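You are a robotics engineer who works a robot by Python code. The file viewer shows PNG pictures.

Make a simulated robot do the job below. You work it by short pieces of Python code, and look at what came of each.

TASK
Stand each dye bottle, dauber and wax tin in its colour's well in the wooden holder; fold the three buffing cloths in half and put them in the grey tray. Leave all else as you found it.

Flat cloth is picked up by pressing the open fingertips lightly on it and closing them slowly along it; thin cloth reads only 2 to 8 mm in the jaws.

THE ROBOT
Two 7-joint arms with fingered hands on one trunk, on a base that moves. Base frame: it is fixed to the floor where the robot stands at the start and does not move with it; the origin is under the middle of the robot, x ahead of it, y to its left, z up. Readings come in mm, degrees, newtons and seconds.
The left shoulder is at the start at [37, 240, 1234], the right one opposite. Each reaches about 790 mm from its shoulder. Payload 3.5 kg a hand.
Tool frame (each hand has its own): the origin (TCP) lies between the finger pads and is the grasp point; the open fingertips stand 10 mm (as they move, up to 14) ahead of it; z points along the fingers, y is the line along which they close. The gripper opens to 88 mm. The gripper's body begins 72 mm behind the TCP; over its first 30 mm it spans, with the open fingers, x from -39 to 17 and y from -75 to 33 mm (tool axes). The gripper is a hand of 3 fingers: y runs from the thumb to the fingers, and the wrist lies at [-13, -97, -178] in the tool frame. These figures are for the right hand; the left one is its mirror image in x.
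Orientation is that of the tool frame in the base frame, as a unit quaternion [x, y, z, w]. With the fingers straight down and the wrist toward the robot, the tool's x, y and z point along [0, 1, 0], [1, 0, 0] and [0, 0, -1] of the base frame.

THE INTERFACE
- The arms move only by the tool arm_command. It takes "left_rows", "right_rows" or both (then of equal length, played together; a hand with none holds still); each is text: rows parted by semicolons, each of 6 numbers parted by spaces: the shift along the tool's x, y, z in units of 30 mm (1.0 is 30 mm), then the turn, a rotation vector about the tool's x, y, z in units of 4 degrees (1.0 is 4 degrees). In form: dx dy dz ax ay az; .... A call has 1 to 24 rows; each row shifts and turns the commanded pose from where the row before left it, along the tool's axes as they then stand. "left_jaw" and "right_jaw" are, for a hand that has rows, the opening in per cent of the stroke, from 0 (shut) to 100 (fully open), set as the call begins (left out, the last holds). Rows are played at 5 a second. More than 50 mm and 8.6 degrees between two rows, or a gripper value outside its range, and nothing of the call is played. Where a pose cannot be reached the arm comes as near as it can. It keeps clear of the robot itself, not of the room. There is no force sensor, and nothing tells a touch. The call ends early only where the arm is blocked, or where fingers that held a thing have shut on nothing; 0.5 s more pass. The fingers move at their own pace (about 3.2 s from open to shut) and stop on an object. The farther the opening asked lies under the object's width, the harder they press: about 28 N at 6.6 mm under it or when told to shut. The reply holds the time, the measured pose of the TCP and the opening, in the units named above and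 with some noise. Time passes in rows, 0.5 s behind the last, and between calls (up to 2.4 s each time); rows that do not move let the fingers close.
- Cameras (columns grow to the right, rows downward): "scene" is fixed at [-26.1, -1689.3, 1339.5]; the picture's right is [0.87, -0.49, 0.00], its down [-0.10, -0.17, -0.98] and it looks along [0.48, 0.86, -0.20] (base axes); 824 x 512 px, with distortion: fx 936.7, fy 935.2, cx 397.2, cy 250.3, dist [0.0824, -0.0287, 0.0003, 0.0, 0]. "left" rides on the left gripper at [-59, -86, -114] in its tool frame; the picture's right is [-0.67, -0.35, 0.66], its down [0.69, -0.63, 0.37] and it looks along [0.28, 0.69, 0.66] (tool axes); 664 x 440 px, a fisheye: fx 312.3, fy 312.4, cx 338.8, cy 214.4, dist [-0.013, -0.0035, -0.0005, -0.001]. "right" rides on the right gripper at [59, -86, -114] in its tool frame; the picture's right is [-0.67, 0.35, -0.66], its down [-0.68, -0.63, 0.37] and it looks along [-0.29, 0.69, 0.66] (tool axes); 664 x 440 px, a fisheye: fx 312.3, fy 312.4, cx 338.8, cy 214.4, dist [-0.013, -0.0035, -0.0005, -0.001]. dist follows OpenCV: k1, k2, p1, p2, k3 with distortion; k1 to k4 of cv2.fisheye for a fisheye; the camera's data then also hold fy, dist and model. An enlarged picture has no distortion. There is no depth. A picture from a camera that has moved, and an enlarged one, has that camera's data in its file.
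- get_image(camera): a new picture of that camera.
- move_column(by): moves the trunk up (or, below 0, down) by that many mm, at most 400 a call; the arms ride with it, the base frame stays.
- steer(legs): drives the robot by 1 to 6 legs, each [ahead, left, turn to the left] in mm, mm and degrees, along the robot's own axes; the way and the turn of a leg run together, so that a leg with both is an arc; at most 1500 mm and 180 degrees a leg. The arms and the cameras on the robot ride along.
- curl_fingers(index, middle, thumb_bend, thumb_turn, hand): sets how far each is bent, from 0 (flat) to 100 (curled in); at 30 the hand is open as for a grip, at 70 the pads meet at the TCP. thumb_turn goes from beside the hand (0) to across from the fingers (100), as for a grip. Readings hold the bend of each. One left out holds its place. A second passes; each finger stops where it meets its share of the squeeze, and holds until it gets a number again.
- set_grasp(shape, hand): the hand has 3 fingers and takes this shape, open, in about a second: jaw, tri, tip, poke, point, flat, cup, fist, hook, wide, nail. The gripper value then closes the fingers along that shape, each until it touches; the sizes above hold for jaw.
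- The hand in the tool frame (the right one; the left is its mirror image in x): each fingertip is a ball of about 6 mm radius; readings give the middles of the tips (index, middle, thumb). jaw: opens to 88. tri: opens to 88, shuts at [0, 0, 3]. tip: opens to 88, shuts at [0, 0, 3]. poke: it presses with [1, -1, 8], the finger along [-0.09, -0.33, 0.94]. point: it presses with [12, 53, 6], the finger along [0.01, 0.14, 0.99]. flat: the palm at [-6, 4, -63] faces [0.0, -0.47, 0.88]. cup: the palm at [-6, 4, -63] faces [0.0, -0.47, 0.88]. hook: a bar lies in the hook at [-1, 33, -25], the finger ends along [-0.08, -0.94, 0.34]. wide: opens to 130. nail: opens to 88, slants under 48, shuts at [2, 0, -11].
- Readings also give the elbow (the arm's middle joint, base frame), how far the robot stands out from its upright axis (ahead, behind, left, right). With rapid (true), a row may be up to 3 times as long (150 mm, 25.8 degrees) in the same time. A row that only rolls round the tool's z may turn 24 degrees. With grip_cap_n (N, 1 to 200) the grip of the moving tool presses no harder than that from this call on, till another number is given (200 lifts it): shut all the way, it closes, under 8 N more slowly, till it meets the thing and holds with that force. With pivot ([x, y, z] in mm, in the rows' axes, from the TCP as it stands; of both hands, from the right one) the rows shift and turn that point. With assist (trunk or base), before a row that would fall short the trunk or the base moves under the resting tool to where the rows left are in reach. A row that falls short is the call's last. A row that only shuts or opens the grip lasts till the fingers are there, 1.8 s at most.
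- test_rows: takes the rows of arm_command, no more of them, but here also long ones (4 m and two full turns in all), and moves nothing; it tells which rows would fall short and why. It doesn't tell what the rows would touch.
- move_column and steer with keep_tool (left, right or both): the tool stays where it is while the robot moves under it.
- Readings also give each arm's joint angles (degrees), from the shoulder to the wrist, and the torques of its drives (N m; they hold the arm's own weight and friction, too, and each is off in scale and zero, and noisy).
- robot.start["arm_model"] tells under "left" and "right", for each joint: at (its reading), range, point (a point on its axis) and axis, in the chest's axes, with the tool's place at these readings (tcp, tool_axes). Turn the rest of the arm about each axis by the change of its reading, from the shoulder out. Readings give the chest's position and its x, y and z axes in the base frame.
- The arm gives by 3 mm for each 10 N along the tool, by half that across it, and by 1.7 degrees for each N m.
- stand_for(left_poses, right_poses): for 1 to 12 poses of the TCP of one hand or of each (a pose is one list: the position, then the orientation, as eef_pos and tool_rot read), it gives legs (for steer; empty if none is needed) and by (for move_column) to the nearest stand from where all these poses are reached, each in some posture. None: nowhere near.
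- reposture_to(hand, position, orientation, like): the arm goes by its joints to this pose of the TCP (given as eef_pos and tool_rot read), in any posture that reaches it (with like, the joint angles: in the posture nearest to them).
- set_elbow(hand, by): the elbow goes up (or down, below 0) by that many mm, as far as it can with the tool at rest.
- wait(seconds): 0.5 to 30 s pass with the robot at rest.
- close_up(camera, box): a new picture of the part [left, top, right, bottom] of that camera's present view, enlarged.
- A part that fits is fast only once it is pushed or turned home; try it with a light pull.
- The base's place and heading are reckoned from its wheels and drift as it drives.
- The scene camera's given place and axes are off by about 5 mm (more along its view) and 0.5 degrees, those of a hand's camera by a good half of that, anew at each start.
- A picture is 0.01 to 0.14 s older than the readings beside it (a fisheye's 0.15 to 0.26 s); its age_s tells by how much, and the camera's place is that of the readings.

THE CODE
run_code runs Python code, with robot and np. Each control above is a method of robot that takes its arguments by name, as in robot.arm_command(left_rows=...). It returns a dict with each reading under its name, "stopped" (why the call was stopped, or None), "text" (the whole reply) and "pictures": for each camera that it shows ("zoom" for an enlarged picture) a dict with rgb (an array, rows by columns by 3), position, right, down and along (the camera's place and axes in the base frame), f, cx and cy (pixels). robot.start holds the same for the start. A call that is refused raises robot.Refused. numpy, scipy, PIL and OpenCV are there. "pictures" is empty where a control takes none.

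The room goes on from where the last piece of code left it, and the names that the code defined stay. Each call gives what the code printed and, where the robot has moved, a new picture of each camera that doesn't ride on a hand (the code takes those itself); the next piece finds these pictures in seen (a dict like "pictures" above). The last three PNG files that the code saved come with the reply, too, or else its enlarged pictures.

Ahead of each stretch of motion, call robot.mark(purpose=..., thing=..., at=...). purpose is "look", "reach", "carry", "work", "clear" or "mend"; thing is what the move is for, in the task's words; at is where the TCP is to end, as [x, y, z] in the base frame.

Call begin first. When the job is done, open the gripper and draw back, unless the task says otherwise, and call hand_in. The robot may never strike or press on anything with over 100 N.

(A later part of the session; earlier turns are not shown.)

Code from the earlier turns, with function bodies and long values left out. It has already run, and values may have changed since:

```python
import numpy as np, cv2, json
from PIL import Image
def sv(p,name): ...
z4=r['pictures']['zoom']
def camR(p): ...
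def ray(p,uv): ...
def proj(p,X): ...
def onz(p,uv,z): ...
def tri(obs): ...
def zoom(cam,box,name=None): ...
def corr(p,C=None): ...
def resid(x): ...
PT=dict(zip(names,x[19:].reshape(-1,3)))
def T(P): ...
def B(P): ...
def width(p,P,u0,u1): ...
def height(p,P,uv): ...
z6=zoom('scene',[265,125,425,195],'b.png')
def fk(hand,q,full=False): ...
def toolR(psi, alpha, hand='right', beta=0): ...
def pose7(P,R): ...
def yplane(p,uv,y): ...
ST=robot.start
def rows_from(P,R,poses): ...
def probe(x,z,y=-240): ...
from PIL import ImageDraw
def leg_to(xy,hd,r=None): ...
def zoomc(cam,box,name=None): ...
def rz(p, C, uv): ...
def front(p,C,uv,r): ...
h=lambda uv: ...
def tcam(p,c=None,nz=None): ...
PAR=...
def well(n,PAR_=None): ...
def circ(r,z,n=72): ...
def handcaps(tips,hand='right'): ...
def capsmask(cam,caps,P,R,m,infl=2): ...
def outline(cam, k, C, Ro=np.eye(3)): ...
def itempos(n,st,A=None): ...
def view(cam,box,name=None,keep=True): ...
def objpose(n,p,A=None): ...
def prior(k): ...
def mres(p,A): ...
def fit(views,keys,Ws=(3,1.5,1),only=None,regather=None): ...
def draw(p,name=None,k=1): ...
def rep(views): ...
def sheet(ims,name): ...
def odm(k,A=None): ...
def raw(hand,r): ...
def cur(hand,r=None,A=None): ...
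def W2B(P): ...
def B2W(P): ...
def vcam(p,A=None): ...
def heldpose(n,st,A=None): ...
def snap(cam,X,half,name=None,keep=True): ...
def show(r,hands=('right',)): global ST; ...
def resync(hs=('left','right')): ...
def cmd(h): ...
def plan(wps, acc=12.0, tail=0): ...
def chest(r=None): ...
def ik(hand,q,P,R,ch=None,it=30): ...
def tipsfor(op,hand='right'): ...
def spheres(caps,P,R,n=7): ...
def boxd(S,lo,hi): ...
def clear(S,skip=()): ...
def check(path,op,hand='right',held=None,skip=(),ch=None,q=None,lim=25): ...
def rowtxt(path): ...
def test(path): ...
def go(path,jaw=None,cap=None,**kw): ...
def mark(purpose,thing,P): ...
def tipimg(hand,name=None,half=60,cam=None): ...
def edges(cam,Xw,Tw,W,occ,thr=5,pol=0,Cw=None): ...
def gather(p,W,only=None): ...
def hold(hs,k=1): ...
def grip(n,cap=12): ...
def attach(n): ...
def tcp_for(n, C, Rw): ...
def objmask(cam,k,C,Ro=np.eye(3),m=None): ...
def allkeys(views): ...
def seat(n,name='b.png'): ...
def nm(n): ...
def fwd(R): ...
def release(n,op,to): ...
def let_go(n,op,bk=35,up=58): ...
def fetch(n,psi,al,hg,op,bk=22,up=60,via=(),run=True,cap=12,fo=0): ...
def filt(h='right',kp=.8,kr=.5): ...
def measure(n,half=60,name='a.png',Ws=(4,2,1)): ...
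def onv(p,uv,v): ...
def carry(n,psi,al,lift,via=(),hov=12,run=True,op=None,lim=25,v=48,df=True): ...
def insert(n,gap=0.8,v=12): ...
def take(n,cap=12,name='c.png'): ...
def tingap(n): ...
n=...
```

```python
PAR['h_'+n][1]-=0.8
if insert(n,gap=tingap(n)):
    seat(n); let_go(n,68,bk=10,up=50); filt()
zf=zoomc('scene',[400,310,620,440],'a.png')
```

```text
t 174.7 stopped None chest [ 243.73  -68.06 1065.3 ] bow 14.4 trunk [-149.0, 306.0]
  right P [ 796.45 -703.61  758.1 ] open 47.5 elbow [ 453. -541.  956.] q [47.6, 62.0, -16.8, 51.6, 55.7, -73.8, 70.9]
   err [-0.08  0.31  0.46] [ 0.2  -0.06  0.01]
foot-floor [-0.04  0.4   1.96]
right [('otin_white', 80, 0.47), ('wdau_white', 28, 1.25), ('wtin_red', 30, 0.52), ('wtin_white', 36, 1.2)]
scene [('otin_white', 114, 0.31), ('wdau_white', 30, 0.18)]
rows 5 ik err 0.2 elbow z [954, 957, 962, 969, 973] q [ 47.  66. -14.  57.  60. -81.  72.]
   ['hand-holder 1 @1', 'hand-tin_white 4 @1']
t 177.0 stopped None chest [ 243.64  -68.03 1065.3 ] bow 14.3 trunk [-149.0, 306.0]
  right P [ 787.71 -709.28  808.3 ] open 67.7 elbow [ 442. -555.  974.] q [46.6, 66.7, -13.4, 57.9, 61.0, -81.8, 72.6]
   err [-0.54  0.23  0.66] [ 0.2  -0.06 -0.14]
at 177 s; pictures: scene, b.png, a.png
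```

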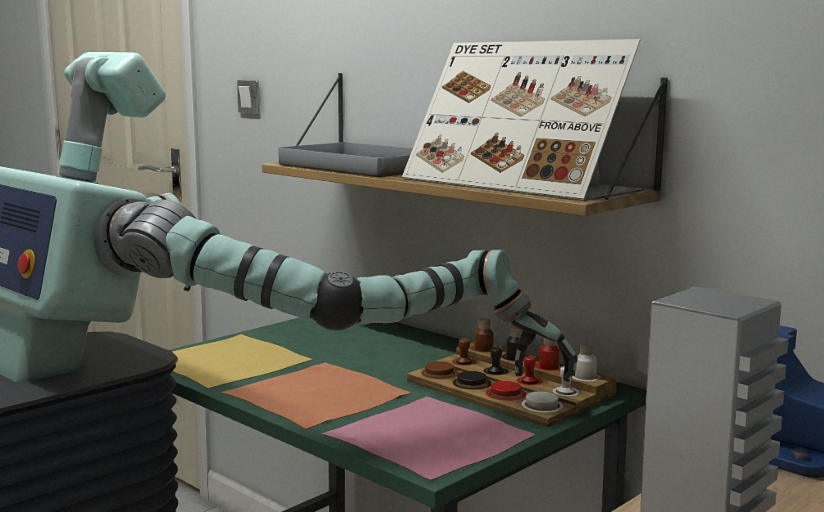

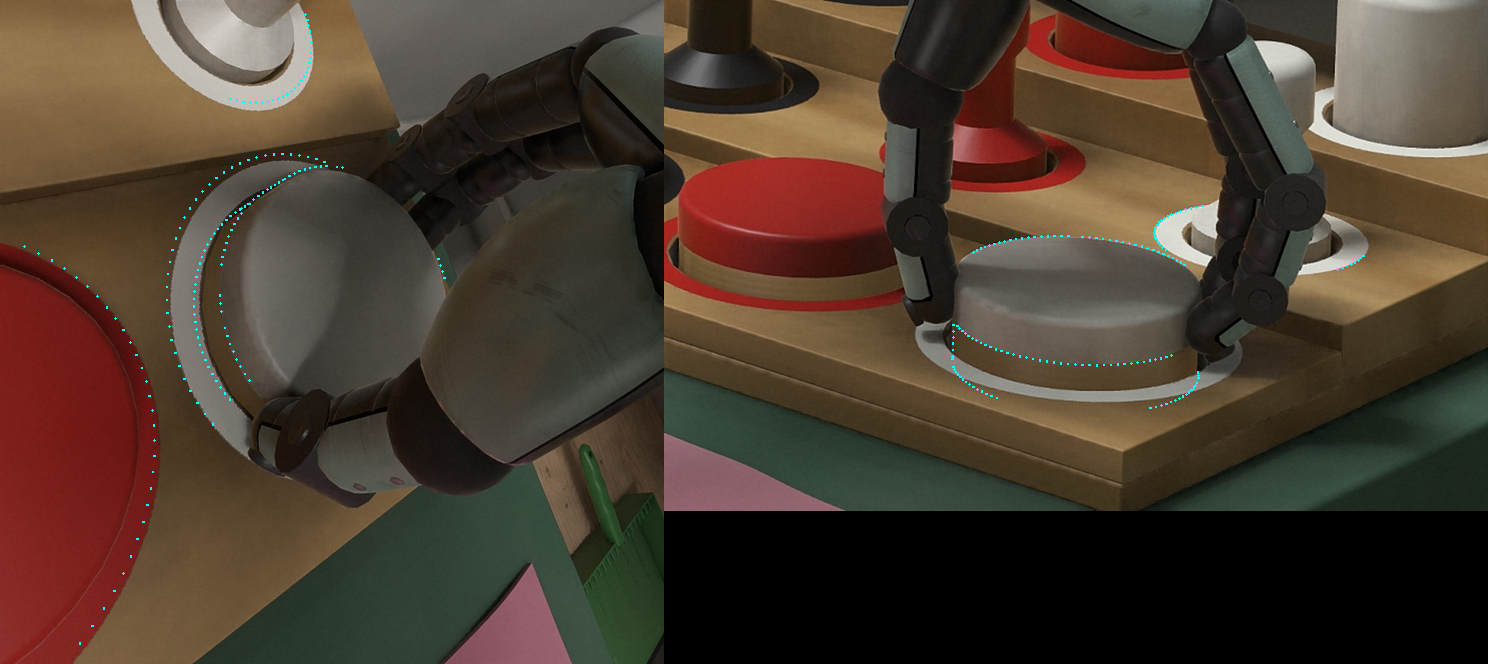

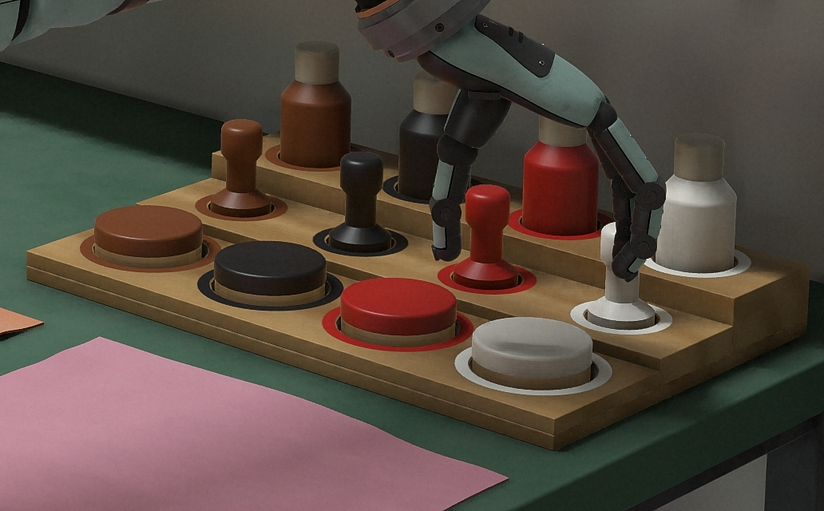

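```python
def sc(p): return vcam(dict(p,nz=None,ST=ST))
zsh=PT['shelf_fl'][2]+0.7
print('shelf',onz(sc(z4),(90,379),zsh))
for zr in (1143,1146,1149):
    print(zr,[onz(sc(z6),uv,zr).round() for uv in ((70,192),(592,246),(410,163),(750,195),(748,229))])
print('bottom',[onz(sc(z6),uv,zsh).round() for uv in ((78,280),(300,309),(585,343),(700,331))])
_clear0=clear
def clear(S,skip=()):
    o=_clear0(S,skip)
    o['trayF']=boxd(S,[810,-282,1107],[815,42,1147]); o['trayB']=boxd(S,[1008,-282,1107],[1014,42,1147]); o['trayL']=boxd(S,[810,37,1107],[1014,42,1147]); o['trayR']=boxd(S,[810,-282,1107],[1014,-276,1147])
    o['sheet']=min(boxd(S,[840+t*170,-735,1107+t*280],[845+t*170+17,-312,1107+t*280+28]) for t in np.arange(0,1,.1))
    o['bracket']=min((np.linalg.norm(S[:,:3]-(np.array([1034,80,1300.])*(1-t)+np.array([850,80,1108.])*t),axis=1)-S[:,3]-5).min() for t in np.linspace(0,1,15))
    return {k:v for k,v in o.items() if k not in skip}
def Rp(pitch,psi=0): return toolR(psi,0,beta=-pitch)
def check2(p,op,**k):
    for h in p: print(h,end=' '); check(p,op,hand=h,**k)
    return test(p)
resync(('left',))
p=plan([dict(right=(np.array([715,-560,822.]),toolR(-38,0)),left=(np.array([680,140,826.]),Rp(0)),b=60,v=45),dict(right=(np.array([630,-215,815.]),Rp(0)),left=(np.array([630,70,815.]),Rp(0)),v=45)]); check2(p,45)
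```

```text
shelf [ 795.95   79.16 1107.39]
1143 [array([ 831.,   63., 1143.]), array([ 838., -257., 1143.]), array([1041.,   71., 1143.]), array([1041., -150., 1143.]), array([ 932., -253., 1143.])]
1146 [array([ 811.,   37., 1146.]), array([ 817., -278., 1146.]), array([1017.,   45., 1146.]), array([1017., -172., 1146.]), array([ 910., -273., 1146.])]
1149 [array([ 791.,   11., 1149.]), array([ 797., -299., 1149.]), array([ 994.,   19., 1149.]), array([ 994., -194., 1149.]), array([ 888., -294., 1149.])]
bottom [array([ 816.,   39., 1107.]), array([ 815., -109., 1107.]), array([ 820., -271., 1107.]), array([ 881., -275., 1107.])]
left rows 15 ik err 0.3 elbow z [981, 979, 976, 972, 968, 964, 960, 956, 952, 948, 944, 940, 937, 935, 935] q [  56.   54.  -50.  139.   74. -124.  123.]
   []
right rows 15 ik err 0.2 elbow z [971, 969, 970, 974, 978, 980, 976, 969, 959, 946, 931, 917, 906, 900, 898] q [  48.   49.  -41.  139.   74. -129.  118.]
   []
TEST every row is in reach
at 177 s; pictures: scene
```

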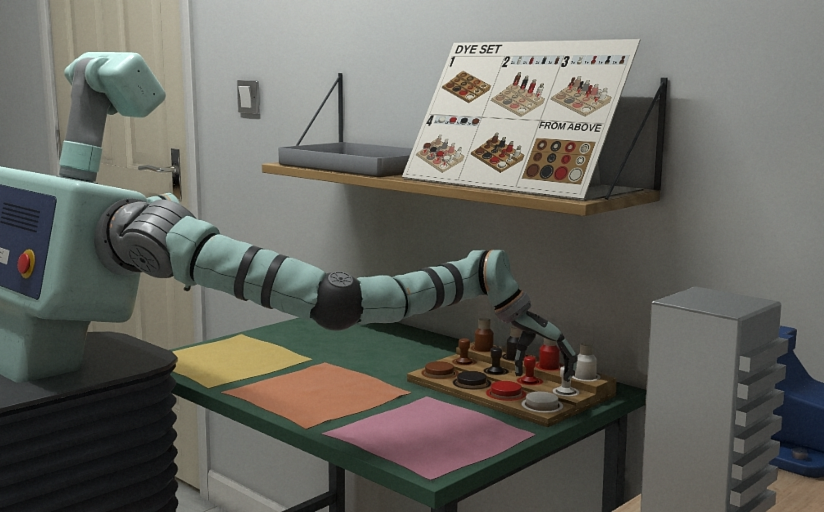

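```python
p=plan([dict(right=(np.array([720,-560,820.]),toolR(-38,0)),left=(np.array([685,140,824.]),Rp(0)),b=60,v=45),dict(right=(np.array([645,-175,805.]),Rp(0)),left=(np.array([645,50,805.]),Rp(0)),v=45)])
if check2(p,40):
    mark('reach','yellow buffing cloth',[585,-160,741]); go(p,jaw=40)
    r=robot.move_column(by=160,keep_tool='both'); show(r,('left','right'))
    for h in('left','right'): print(cur(h)[0]-cmd(h)[0]); filt(h,1,.5)
    cr=view('right',None,keep=False); cl=view('left',None,keep=False); sheet([Image.fromarray(cl['rgb']),Image.fromarray(cr['rgb'])],'a.png')
```

```text
left rows 16 ik err 0.2 elbow z [981, 979, 975, 971, 966, 961, 957, 952, 947, 942, 937, 933, 928, 925, 923, 922] q [  57.   49.  -52.  134.   72. -124.  122.]
   []
right rows 16 ik err 0.2 elbow z [971, 969, 969, 972, 975, 975, 970, 961, 950, 937, 923, 909, 896, 888, 884, 882] q [  52.   41.  -46.  133.   72. -133.  120.]
   []
TEST every row is in reach
t 181.3 stopped None chest [ 243.42  -67.34 1065.7 ] bow 14.3 trunk [-149.0, 306.0]
  left P [643.7   49.99 806.9 ] open 40.6 elbow [506. 341. 926.] q [57.7, 49.1, -52.3, 134.9, 73.1, -124.8, 123.2]
  right P [ 643.95 -175.53  804.  ] open 40.3 elbow [ 494. -454.  886.] q [51.9, 41.6, -46.2, 133.5, 72.4, -132.6, 120.5]
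   err [-1.3  -0.01  1.9 ] [-0.09 -0.07 -0.03]
   err [-1.05 -0.53 -1.  ] [-0.16  0.02 -0.03]
t 184.3 stopped None chest [ 186.05  -67.24 1233.  ] bow 3.5 trunk [-309.0, 146.0]
  left P [643.14  49.84 806.2 ] open 40.6 elbow [ 427.  317. 1051.] q [41.7, 39.1, -68.5, 102.9, 37.3, -83.4, 103.0]
  right P [ 643.18 -176.04  803.7 ] open 40.3 elbow [ 416. -441. 1032.] q [38.2, 35.7, -64.2, 101.7, 35.2, -85.3, 99.6]
[-1.86 -0.16  1.2 ]
[-1.82 -1.04 -1.3 ]
at 184 s; pictures: scene, a.png
```

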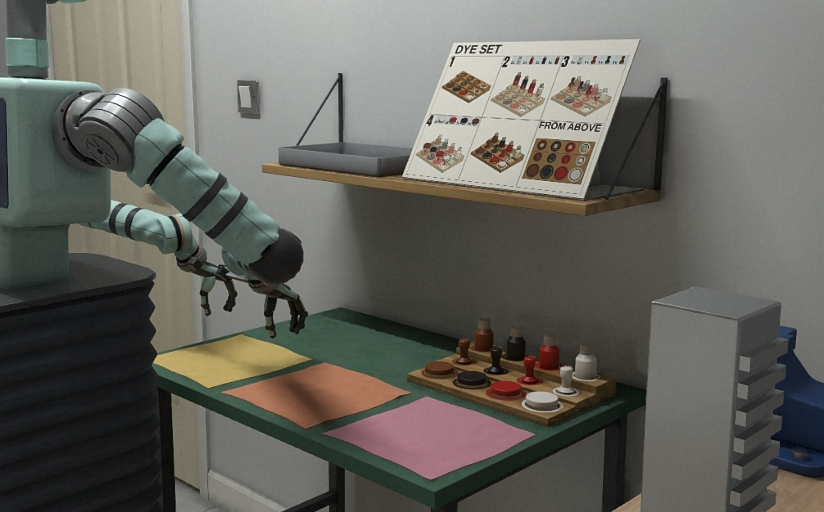

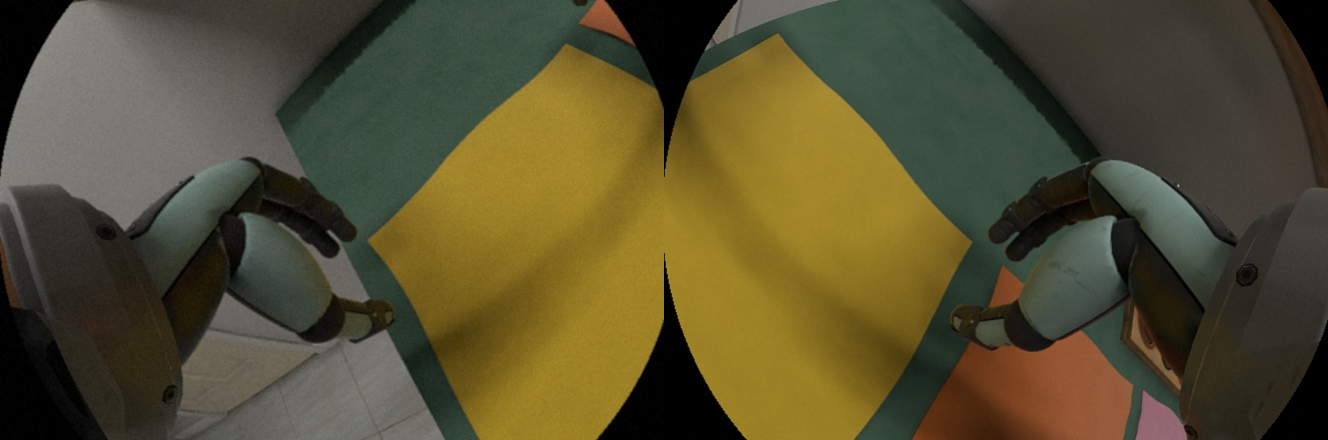

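```python
def ortho(cam,z,ur=(420,780),vr=(-260,120),s=2.,grid=50):
    us=np.arange(ur[1],ur[0],-1/s); vs=np.arange(vr[1],vr[0],-1/s); Ug,Vg=np.meshgrid(us,vs,indexing='ij')
    X=np.c_[Ug.ravel(),Vg.ravel(),np.full(Ug.size,z)]; uv=proj(cam,X).reshape(*Ug.shape,2).astype(np.float32)
    if cam.get('model')!='fisheye': uv[(((X-cam['position'])@cam['along'])<5).reshape(Ug.shape)]=-10
    im=cv2.remap(cam['rgb'],uv[...,0],uv[...,1],cv2.INTER_LINEAR); rawim=im.copy(); im=Image.fromarray(im); d=ImageDraw.Draw(im)
    if grid:
        for u in range(int(np.ceil(ur[0]/grid)*grid),ur[1],grid): y=(ur[1]-u)*s; d.line([(0,y),(im.width,y)],fill=(255,255,255),width=1); d.text((2,y),str(u),fill=(0,255,255))
        for v in range(int(np.ceil(vr[0]/grid)*grid),vr[1],grid): x=(vr[1]-v)*s; d.line([(x,0),(x,im.height)],fill=(255,255,255),width=1); d.text((x+2,2),str(v),fill=(0,255,255))
    return im,rawim,us,vs
def cmask(rgb,col):
    h=cv2.cvtColor(rgb,cv2.COLOR_RGB2HSV).astype(int); H,S_,V_=h[...,0],h[...,1],h[...,2]
    m={'Y':(H>=18)&(H<=32)&(S_>100),'O':(H>=5)&(H<=16)&(S_>110),'P':((H>=155)|(H<=2))&(S_>45)&(S_<170)}[col]&(V_>35)
    m=cv2.morphologyEx(m.astype(np.uint8),cv2.MORPH_OPEN,np.ones((3,3),np.uint8)); k,lab,stt,_=cv2.connectedComponentsWithStats(m)
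    return lab==(1+np.argmax(stt[1:,4])) if k>1 else m>0
def corners(cam,col,z,ur,vr):
    im,rw,us,vs=ortho(cam,z,ur,vr); m=cmask(rw,col); i,j=np.nonzero(m); Pq=np.c_[us[i],vs[j]]
    return im,{k:Pq[np.argmax(Pq@np.array(d))] for k,d in dict(fl=(1,1),fr=(1,-1),nr=(-1,-1),nl=(-1,1)).items()},Pq
zsY=view('scene',[130,315,330,400],keep=False); ims=[]
wl=view('left',[300,100,664,440],keep=False); wr=view('right',[0,100,364,440],keep=False)
for p in (cl,cr,zsY,wl,wr):
    im,c_,Pq=corners(vcam(p),'Y',731.5,(420,780),(-260,120)); ims.append(im); print(p['cam'],c_)
sheet(ims[:3],'a.png'); sheet(ims[3:],'b.png')
print(tri([(vcam(cl),(368,241)),(vcam(cr),(114,33))]),tri([(vcam(cl),(566,43)),(vcam(cr),(309,242))]))
```

```text
left {'fl': array([711. ,  58.5]), 'fr': array([ 705.5, -186. ]), 'nr': array([ 614., -190.]), 'nl': array([538. ,  61.5])}
right {'fl': array([711.5,  57.5]), 'fr': array([ 707.5, -187. ]), 'nr': array([ 540., -187.]), 'nl': array([621. ,  55.5])}
scene {'fl': array([710. ,  56.5]), 'fr': array([ 704.5, -194. ]), 'nr': array([ 458.5, -182.5]), 'nl': array([495.,  54.])}
left {'fl': array([711. ,  57.5]), 'fr': array([ 706., -186.]), 'nr': array([ 602. , -190.5]), 'nl': array([464.,  65.])}
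right {'fl': array([712.,  58.]), 'fr': array([ 708., -186.]), 'nr': array([ 471. , -182.5]), 'nl': array([607.5,  56.5])}
(array([711.94,  59.41, 729.87]), [0.9, 0.9]) (array([ 708.38, -189.11,  729.5 ]), [0.9, 0.9])
at 184 s; pictures: b.png
```

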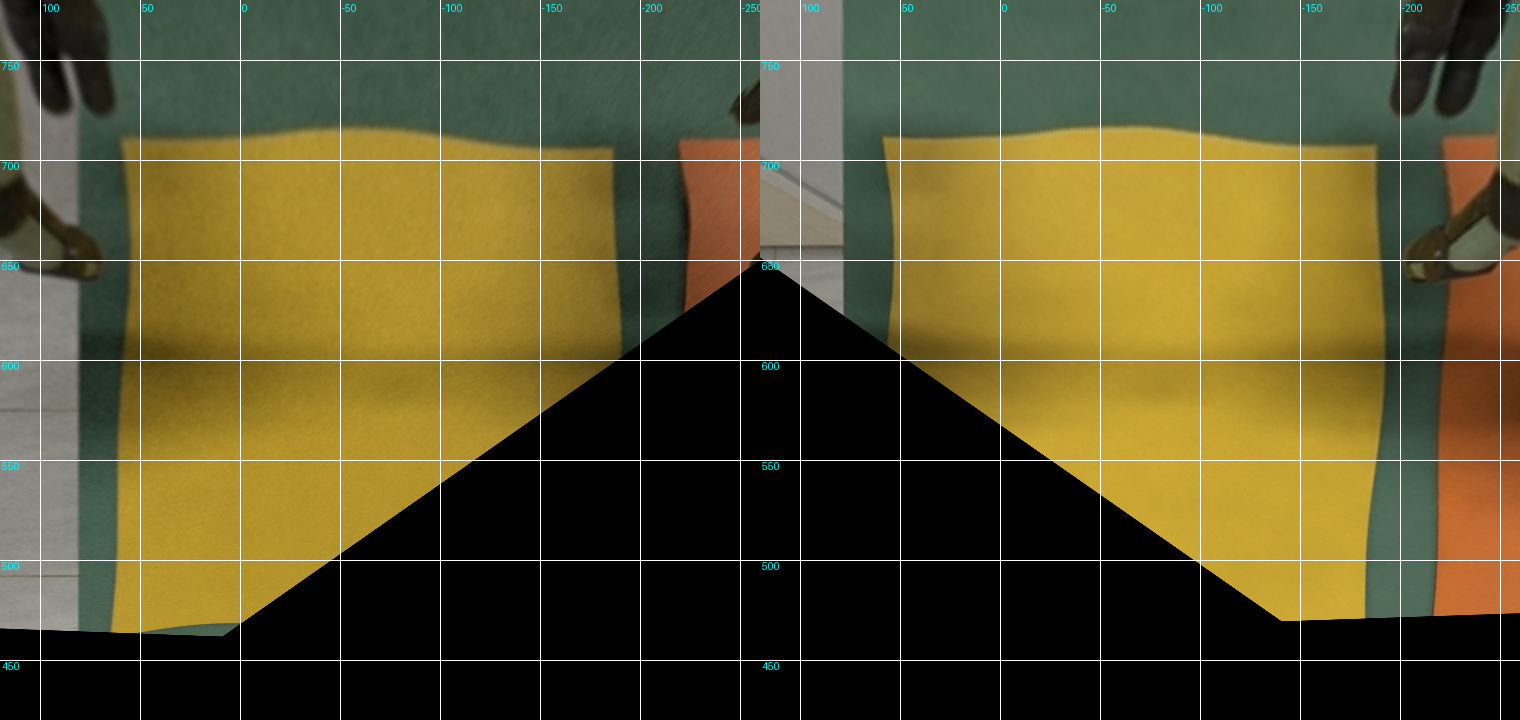

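```python
def force(h,r0,r1):
    q=r1[h+'_joint angles']; p,Q,pts,ax=fk(h,q,True); cp,cR=chest(r1); J=np.cross(ax,p-pts)/1000
    dt=np.array(r1[h+'_joint torques'])-np.array(r0[h+'_joint torques'])
    return -cR@np.linalg.lstsq(J,dt,rcond=None)[0]
GL=np.array([587.5,35,0]); GR=np.array([584,-165.,0]); Rc_=Rp(0,-1)
p=plan([dict(right=(GR+[4,0,772],Rc_),left=(GL+[4,0,772],Rc_),b=20,v=30),dict(right=(GR+[0,0,747],Rc_),left=(GL+[0,0,747],Rc_),v=15)])
if check2(p,40): r0=go(p)
for h in('left','right'): filt(h,1,.3); print(ST[h+'_fingertips'],ST[h+'_joint torques'])
sheet([tipimg('left',half=50,cam='scene'),tipimg('right',half=50,cam='scene')],'a.png'); sheet([tipimg('left',half=50),tipimg('right',half=50)],'b.png')
```

```text
left rows 6 ik err 0.2 elbow z [1046, 1038, 1030, 1024, 1019, 1016] q [ 35.  35. -74. 101.  25. -81. 108.]
   ['hand-table 6 @6']
right rows 6 ik err 0.2 elbow z [1028, 1020, 1012, 1006, 1002, 1000] q [ 31.  32. -70. 100.  23. -84. 106.]
   ['hand-table 6 @6']
TEST every row is in reach
t 185.9 stopped None chest [ 185.73  -67.26 1233.3 ] bow 3.4 trunk [-309.0, 146.0]
  left P [587.45  35.38 747.5 ] open 40.6 elbow [ 396.  305. 1016.] q [34.3, 35.0, -73.8, 101.1, 24.9, -81.9, 107.8]
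  right P [ 583.92 -165.28  747.1 ] open 40.3 elbow [ 378. -433. 1001.] q [30.2, 32.6, -69.4, 101.0, 22.9, -83.9, 105.9]
   err [-0.05  0.38  0.5 ] [ 0.34  0.11 -0.01]
   err [-0.08 -0.28  0.1 ] [-0.02 -0.16  0.24]
[[-4.5, 26.0, 3.2], [8.8, 26.4, 3.2], [0.0, -25.8, 2.1]] [8.79, 2.92, 4.35, 1.99, -0.32, -0.04, -0.03]
[[4.6, 25.5, 2.7], [-8.2, 25.6, 2.6], [0.2, -26.5, 1.4]] [8.0, 3.14, 3.27, 4.21, -0.44, -0.04, 0.0]
at 186 s; pictures: scene, a.png, b.png
```

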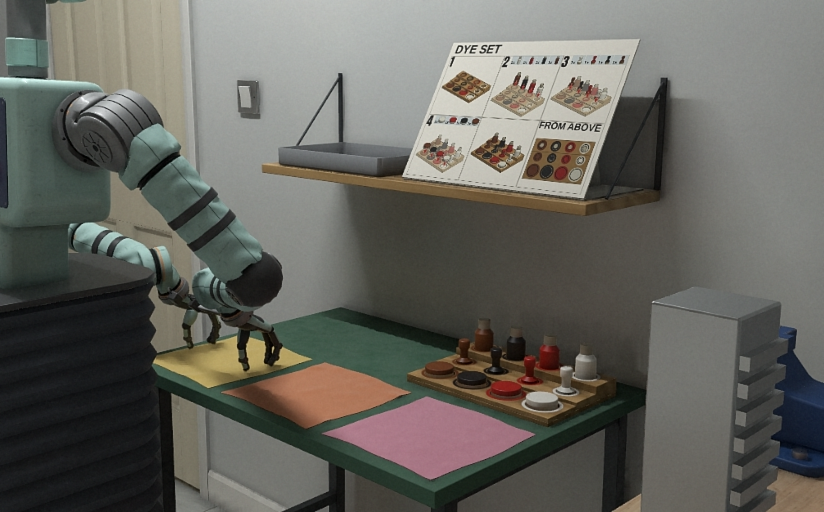

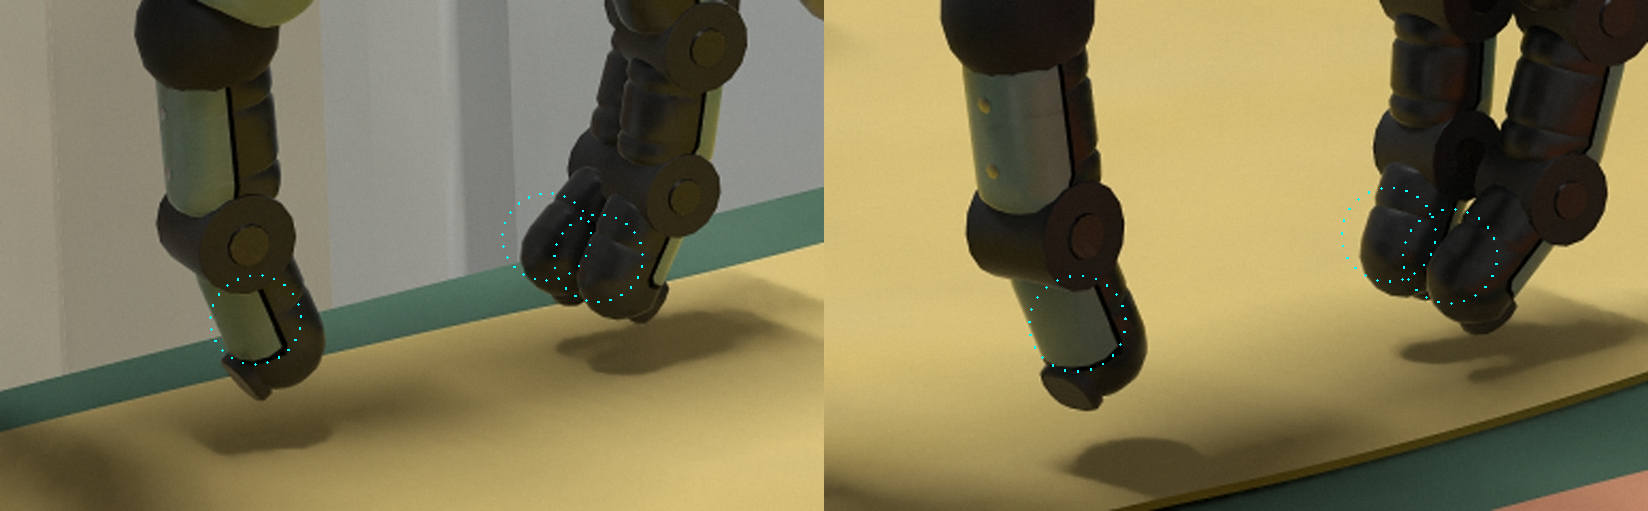

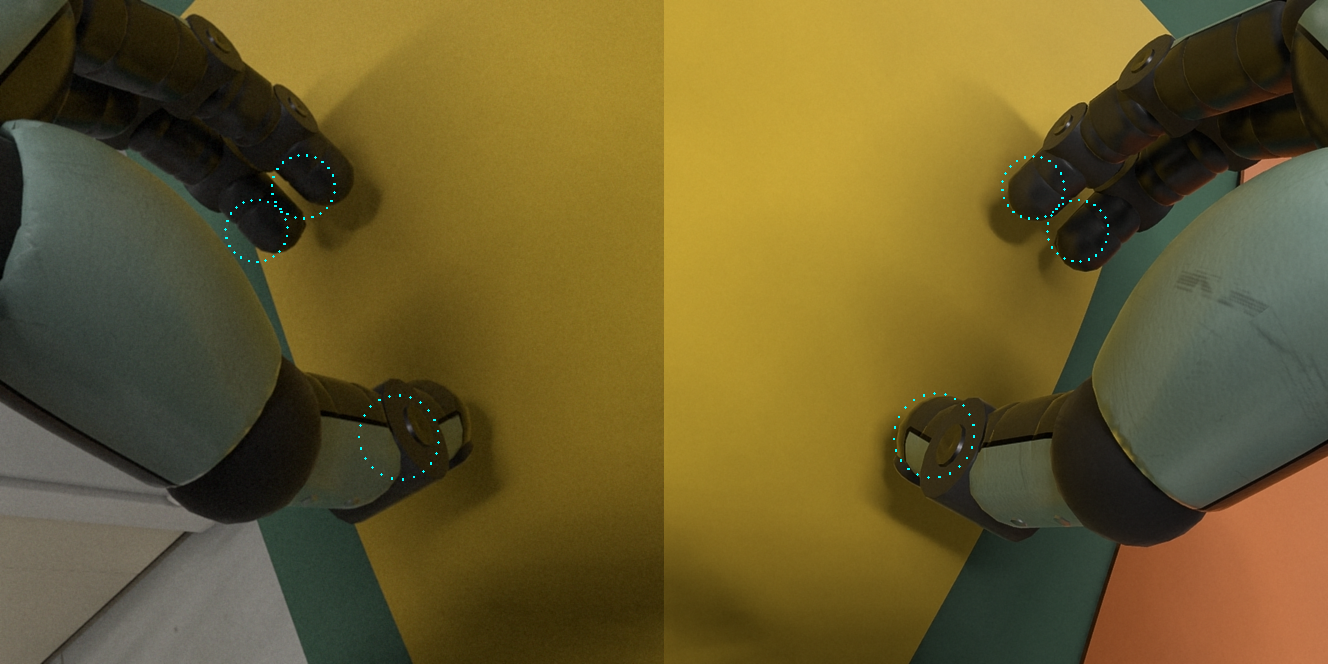

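```python
def shift(dl,dr,v=4,**k):
    w={}
    if dl is not None: w['left']=(cmd('left')[0]+dl,cmd('left')[1])
    if dr is not None: w['right']=(cmd('right')[0]+dr,cmd('right')[1])
    return go(plan([dict(v=v,**w)]),**k)
mark('work','yellow buffing cloth',[583,-165,740])
r1=shift([-1,0,-7.5],[-1,0,-7.1])
for h in('left','right'): print(h,force(h,r0,r1),ST[h+'_fingertips'],ST[h+'_joint torques'])
sheet([tipimg('left',half=50,cam='scene'),tipimg('right',half=50,cam='scene')],'a.png')
```

```text
t 186.6 stopped None chest [ 185.63  -67.23 1233.4 ] bow 3.4 trunk [-309.0, 146.0]
  left P [586.23  35.85 740.8 ] open 40.6 elbow [ 394.  304. 1014.] q [33.9, 34.6, -74.2, 99.9, 23.8, -80.8, 107.8]
  right P [ 583.39 -164.61  740.6 ] open 40.3 elbow [ 377. -431.  999.] q [30.0, 32.1, -69.8, 99.7, 21.9, -82.8, 105.9]
   err [-0.22  0.46  0.8 ] [ 0.24  0.08 -0.01]
   err [0.47 0.68 0.6 ] [-0.02 -0.11  0.17]
left [-0.73  0.79  1.42] [[-4.5, 26.0, 3.2], [8.8, 26.4, 3.2], [0.0, -25.8, 2.1]] [8.72, 2.62, 4.24, 1.82, -0.32, 0.02, -0.04]
right [ 0.16 -0.71  0.93] [[4.6, 25.5, 2.7], [-8.2, 25.6, 2.6], [0.2, -26.5, 1.4]] [7.54, 2.66, 3.14, 4.2, -0.36, -0.07, -0.01]
at 187 s; pictures: scene, a.png
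```

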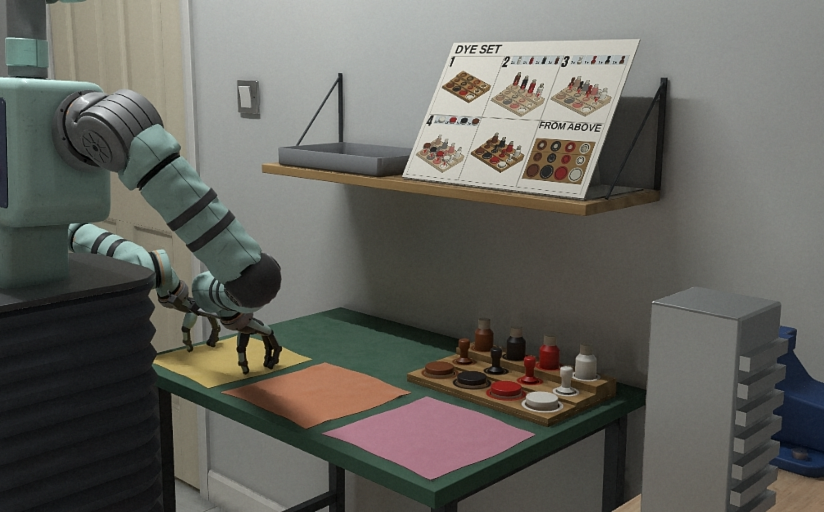

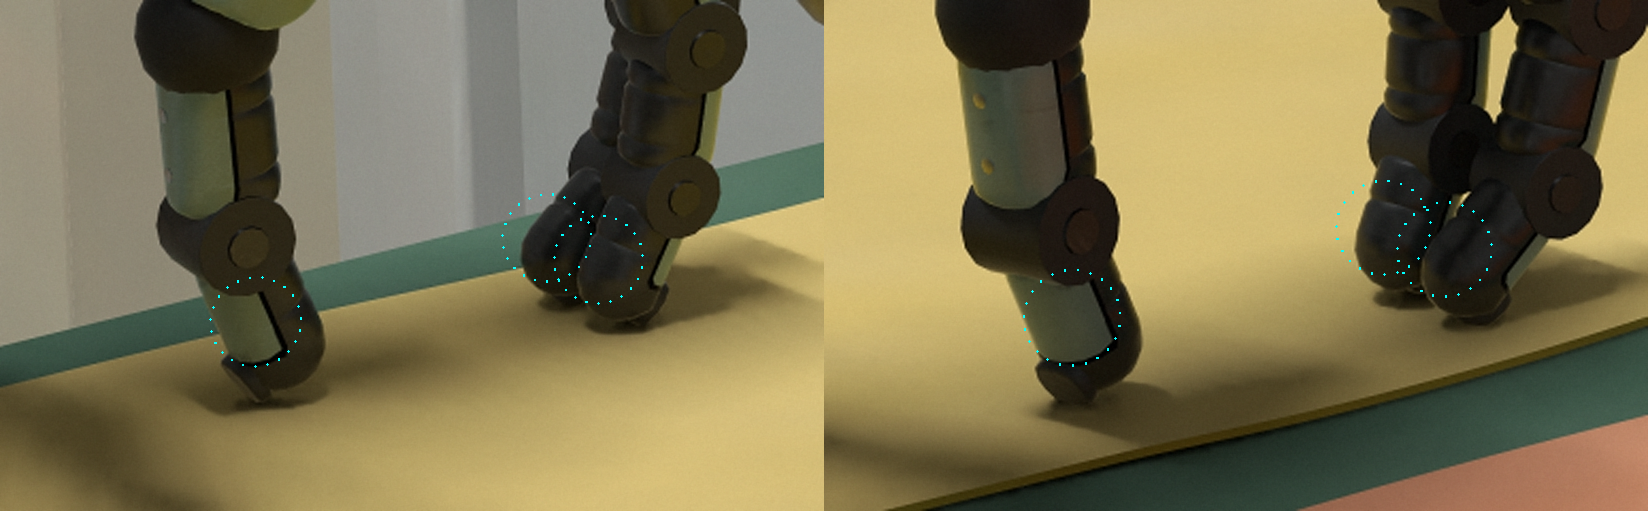

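```python
r2=shift([0,0,-2.5],[0,0,-2.5])
for h in('left','right'): print(h,force(h,r0,r2),ST[h+'_fingertips'],ST[h+'_joint torques'])
sheet([tipimg('left',half=50,cam='scene'),tipimg('right',half=50,cam='scene')],'a.png')
```

```text
t 187.3 stopped None chest [ 184.3   -67.15 1233.5 ] bow 3.4 trunk [-309.0, 146.0]
  left P [586.61  35.73 740.  ] open 40.6 elbow [ 394.  304. 1014.] q [33.9, 34.5, -74.2, 99.5, 23.4, -80.3, 107.8]
  right P [ 583.33 -164.8   740.2 ] open 40.3 elbow [ 377. -430.  999.] q [30.0, 32.1, -69.8, 99.4, 21.7, -82.4, 105.8]
   err [0.16 0.35 2.5 ] [ 0.22 -0.08 -0.01]
   err [0.41 0.48 2.7 ] [ 0.12 -0.3   0.17]
left [0.36 0.16 6.57] [[-4.5, 26.0, 3.2], [8.8, 26.4, 3.2], [0.0, -25.8, 2.1]] [6.55, 3.24, 2.37, 0.63, 0.4, 0.22, -0.04]
right [-1.12 -0.22  6.96] [[4.6, 25.5, 2.7], [-8.2, 25.6, 2.6], [-0.1, -25.9, 2.1]] [6.24, 3.67, 1.88, 2.42, 0.07, -0.09, -0.11]
at 187 s; pictures: scene, a.png
```

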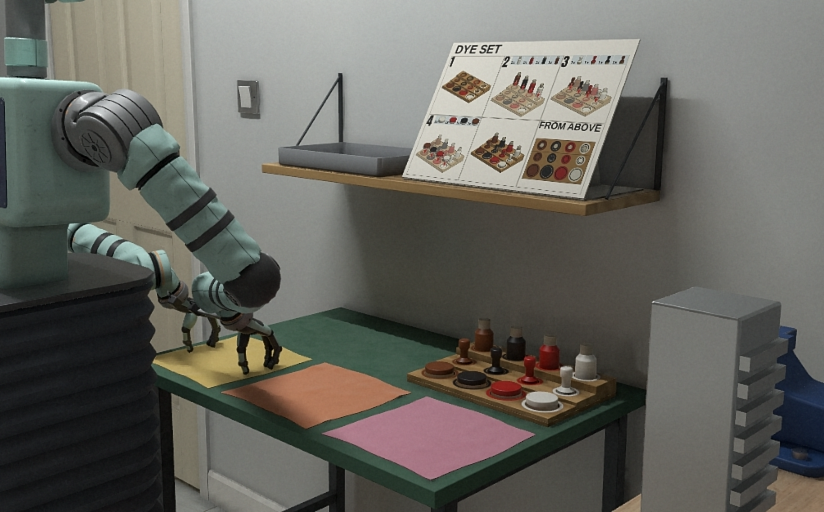

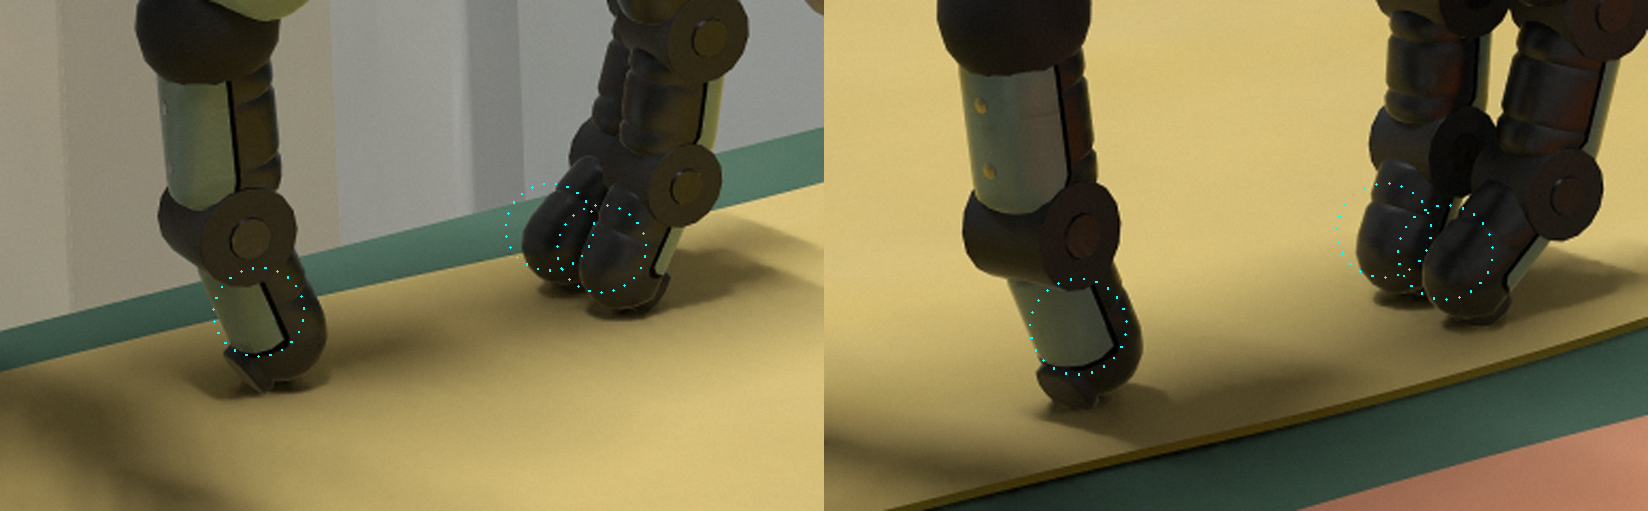

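```python
r3=go(hold(['left','right'],4),jaw=0,cap=7.5)
for h in('left','right'): print(h,force(h,r0,r3),ST[h+'_fingertips'])
def look2(name='b.png',half=70):
    sheet([Image.fromarray(snap(h,cur(h)[0],half,keep=False)['rgb']) for h in('left','right')],name)
look2(); zoomc('scene',[140,290,340,410],'a.png');
```

```text
t 190.8 stopped stopped in row 1 (right hand): the held thing left the tool; the commanded pose is now the measured one chest [ 184.67  -66.95 1233.3 ] bow 3.4 trunk [-309.0, 146.0]
  left P [585.52  35.22 740.7 ] open 5.6 elbow [ 394.  304. 1014.] q [33.8, 34.7, -74.0, 99.9, 23.9, -80.3, 107.6]
  right P [ 583.56 -164.03  741.4 ] open 2.0 elbow [ 377. -430.  999.] q [30.1, 32.1, -69.6, 99.6, 22.2, -82.7, 105.7]
   err [-0.92 -0.17  3.2 ] [-0.24  0.15 -0.01]
   err [0.64 1.25 3.9 ] [ 0.08 -0.04  0.24]
!! t: 190.8
left_eef_pos: [555.1, 201.2, 740.7]
left_tool_rot: [0.607, 0.795, -0.002, 0.0]
left_opening: 5.6
left_shape: jaw
left_bend: [67.0, 58.0, 70.0, 100.0]
left_fingertips: [[-4.7, 10.0, 3.0], [9.4, 19.5, 2.7], [0.6, 2.7, 0.8]]
left_joint angles: [33.8, 34.7, -74.0, 99.9, 23.9, -80.3, 107.6]
left_joint torques: [8.72, 3.27, 4.3, 1.75, -0.34, -0.01, -0.03]
left_elbow: [296.0, 406.0, 1014.0]
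right_eef_pos: [609.1, 9.4, 741.4]
right_tool_rot: [0.605, 0.797, 0.001, 0.0]
right_opening: 2.0
right_shape: jaw
right_bend: [71.0, 56.0, 70.0, 100.0]
right_fingertips: [[5.0, -0.7, 2.6], [-8.8, 21.1, 2.4], [-2.0, -9.1, 3.8]]
right_joint angles: [30.1, 32.1, -69.6, 99.6, 22.2, -82.7, 105.7]
right_joint torques: [7.0, 3.61, 2.77, 2.02, -0.54, -0.18, -0.05]
right_elbow: [486.0, -304.0, 999.0]
left joints allow a turn about the tool's z of: [340.0, -80.0]
right joints allow a turn about the tool's z of: [70.0, -340.0]
trunk travel left (down, up): [-309.0, 146.0]
robot x, y, heading: [212.4, -7.6, 16.2]
stands out: [440.0, 250.0, 440.0, 430.0]
chest position: [199.0, -9.3, 1233.3]
chest axes: [[0.9585, 0.2789, -0.059], [-0.2794, 0.9602, -0.0003], [0.0566, 0.0168, 0.9983]]
stopped in row 1 (right hand): the held thing left the tool; the commanded pose is now the measured one
Traceback (most recent call last):
  File "code60", line 2, in <module>
    r3=go(hold(['left','right'],4),jaw=0,cap=7.5)
  File "code19", line 92, in go
    if r['stopped'] or 'short' in r['text']: print('!!',r['text']); resync(tuple(p)); raise RuntimeError('stopped')
                                                                                      ^^^^^^^^^^^^^^^^^^^^^^^^^^^^^
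RuntimeError: stopped
at 191 s; pictures: scene
```

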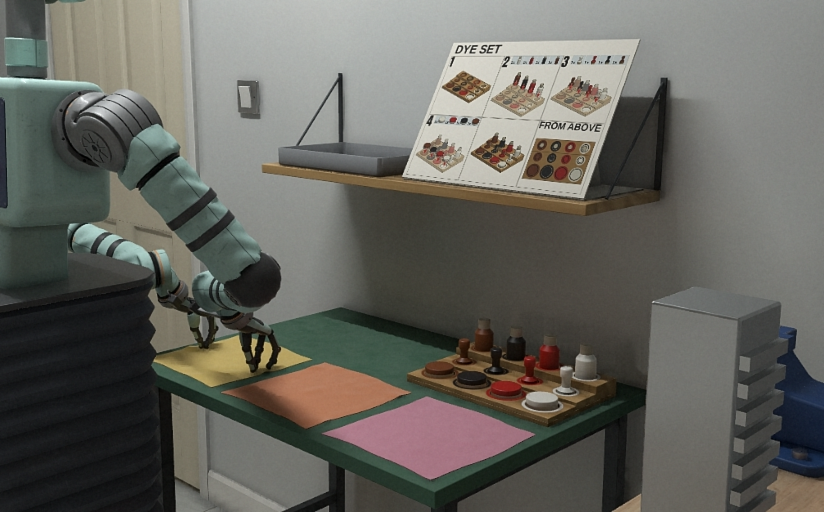

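```python
def look2(name='b.png',half=70):
    sheet([Image.fromarray(snap(h,cur(h)[0],half,keep=False)['rgb']) for h in('left','right')],name)
look2(); sheet([tipimg('left',half=55,cam='scene'),tipimg('right',half=55,cam='scene')],'a.png'); zoomc('scene',[140,290,340,410],'c.png');
```

```text
at 191 s; pictures: b.png, a.png, c.png
```

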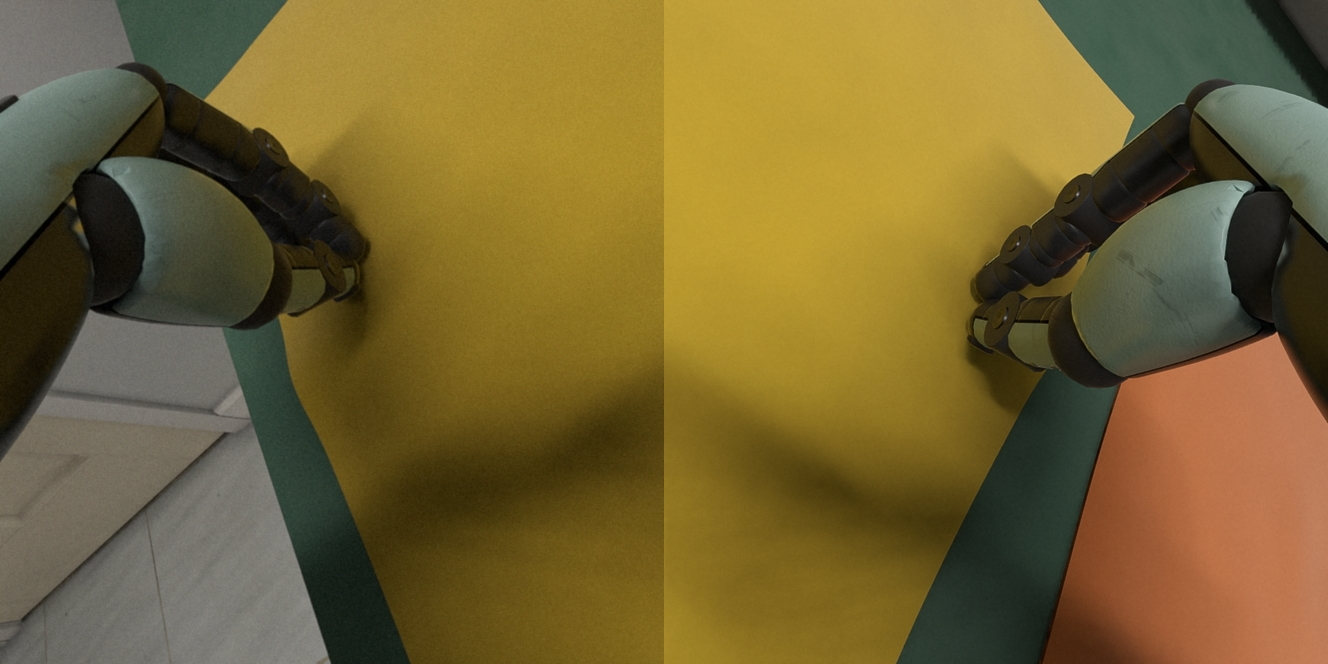

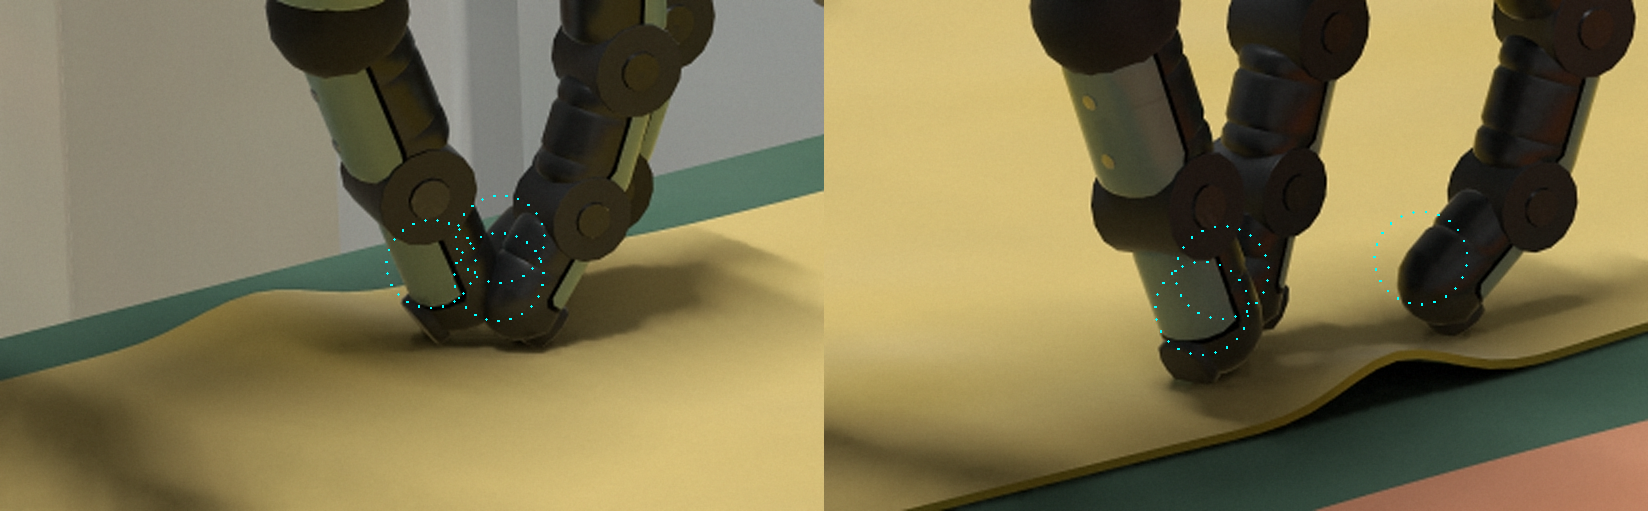

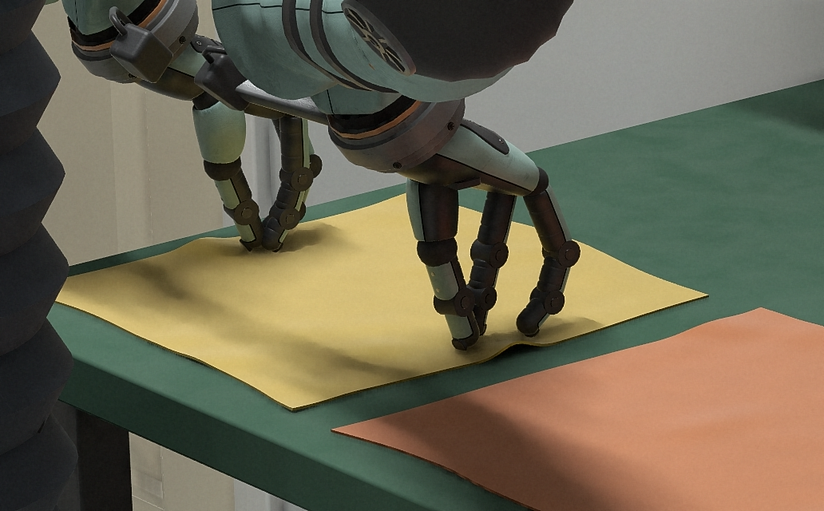

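```python
mark('mend','yellow buffing cloth',[583,-165,740])
r=go(plan([dict(left=(GL+[-1,0,750],Rc_),right=(GR+[-1,0,750],Rc_),v=6)]))
r=go(hold(['left','right'],4),jaw=84,cap=25)
for h in('left','right'): filt(h,1,.3); print(ST[h+'_fingertips'])
r0=go(plan([dict(left=(GL+[-1,0,744],Rc_),right=(GR+[-1,0,744],Rc_),v=4)]))
for h in('left','right'): filt(h,.7,.3)
r1=go(plan([dict(left=(GL+[-1,0,738.8],Rc_),right=(GR+[-1,0,738.8],Rc_),v=3)]))
for h in('left','right'): print(h,force(h,r0,r1),ST[h+'_fingertips'])
sheet([tipimg('left',half=70,cam='scene'),tipimg('right',half=70,cam='scene')],'a.png')
```

```text
t 191.7 stopped None chest [ 185.41  -67.27 1233.3 ] bow 3.4 trunk [-309.0, 146.0]
  left P [586.65  34.79 750.  ] open 0.0 elbow [ 394.  307. 1016.] q [34.0, 35.2, -73.2, 101.7, 25.2, -81.9, 107.4]
  right P [ 583.4  -165.65  748.2 ] open 3.0 elbow [ 377. -433. 1000.] q [29.8, 32.6, -68.9, 101.3, 22.9, -84.1, 105.6]
   err [ 0.15 -0.21  0.  ] [-0.11  0.34 -0.01]
   err [ 0.4  -0.65 -1.8 ] [ 0.14 -0.18  0.24]
t 193.7 stopped None chest [ 185.73  -67.26 1233.4 ] bow 3.4 trunk [-309.0, 146.0]
  left P [586.64  35.1  749.8 ] open 81.8 elbow [ 394.  307. 1016.] q [33.9, 35.2, -73.2, 101.7, 25.2, -81.9, 107.4]
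  right P [ 583.55 -165.49  748.  ] open 81.5 elbow [ 377. -433. 1000.] q [29.8, 32.6, -68.9, 101.2, 22.9, -84.1, 105.6]
   err [ 0.14  0.1  -0.2 ] [-0.11  0.34 -0.01]
   err [ 0.55 -0.49 -2.  ] [-0.02 -0.16  0.24]
[[-5.9, 47.6, 2.9], [9.9, 48.4, 3.5], [0.6, -47.7, 2.2]]
[[5.3, 45.8, 1.9], [-8.0, 47.4, 2.6], [-0.2, -48.0, 2.1]]
t 194.6 stopped None chest [ 185.73  -67.26 1233.4 ] bow 3.4 trunk [-309.0, 146.0]
  left P [586.21  34.71 744.2 ] open 81.8 elbow [ 393.  305. 1014.] q [33.7, 34.8, -73.5, 100.6, 24.3, -81.0, 107.4]
  right P [ 583.19 -165.28  744.2 ] open 81.5 elbow [ 375. -432.  998.] q [29.6, 32.1, -69.0, 100.4, 22.4, -83.8, 105.9]
   err [-0.29 -0.29  0.2 ] [-0.11  0.34 -0.01]
   err [ 0.19 -0.28  0.2 ] [-0.02 -0.16 -0.34]
t 195.5 stopped None chest [ 184.47  -67.3  1233.4 ] bow 3.4 trunk [-309.0, 146.0]
  left P [586.33  34.77 740.3 ] open 81.8 elbow [ 392.  303. 1012.] q [33.4, 34.4, -73.7, 99.6, 23.0, -80.1, 107.5]
  right P [ 582.63 -164.7   739.9 ] open 81.5 elbow [ 375. -429.  996.] q [29.4, 31.6, -69.3, 99.4, 21.3, -83.1, 106.0]
   err [-0.17 -0.23  1.5 ] [-0.02 -0.16 -0.01]
   err [-0.37  0.3   1.1 ] [-0.07 -0.48 -0.34]
left [0.96 0.19 2.73] [[-5.9, 47.6, 2.9], [10.0, 48.0, 2.8], [0.6, -47.7, 2.2]]
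right [-0.9  -2.02  4.4 ] [[5.3, 45.8, 1.9], [-10.8, 48.4, 3.1], [-0.2, -48.0, 2.1]]
at 195 s; pictures: scene, a.png
```

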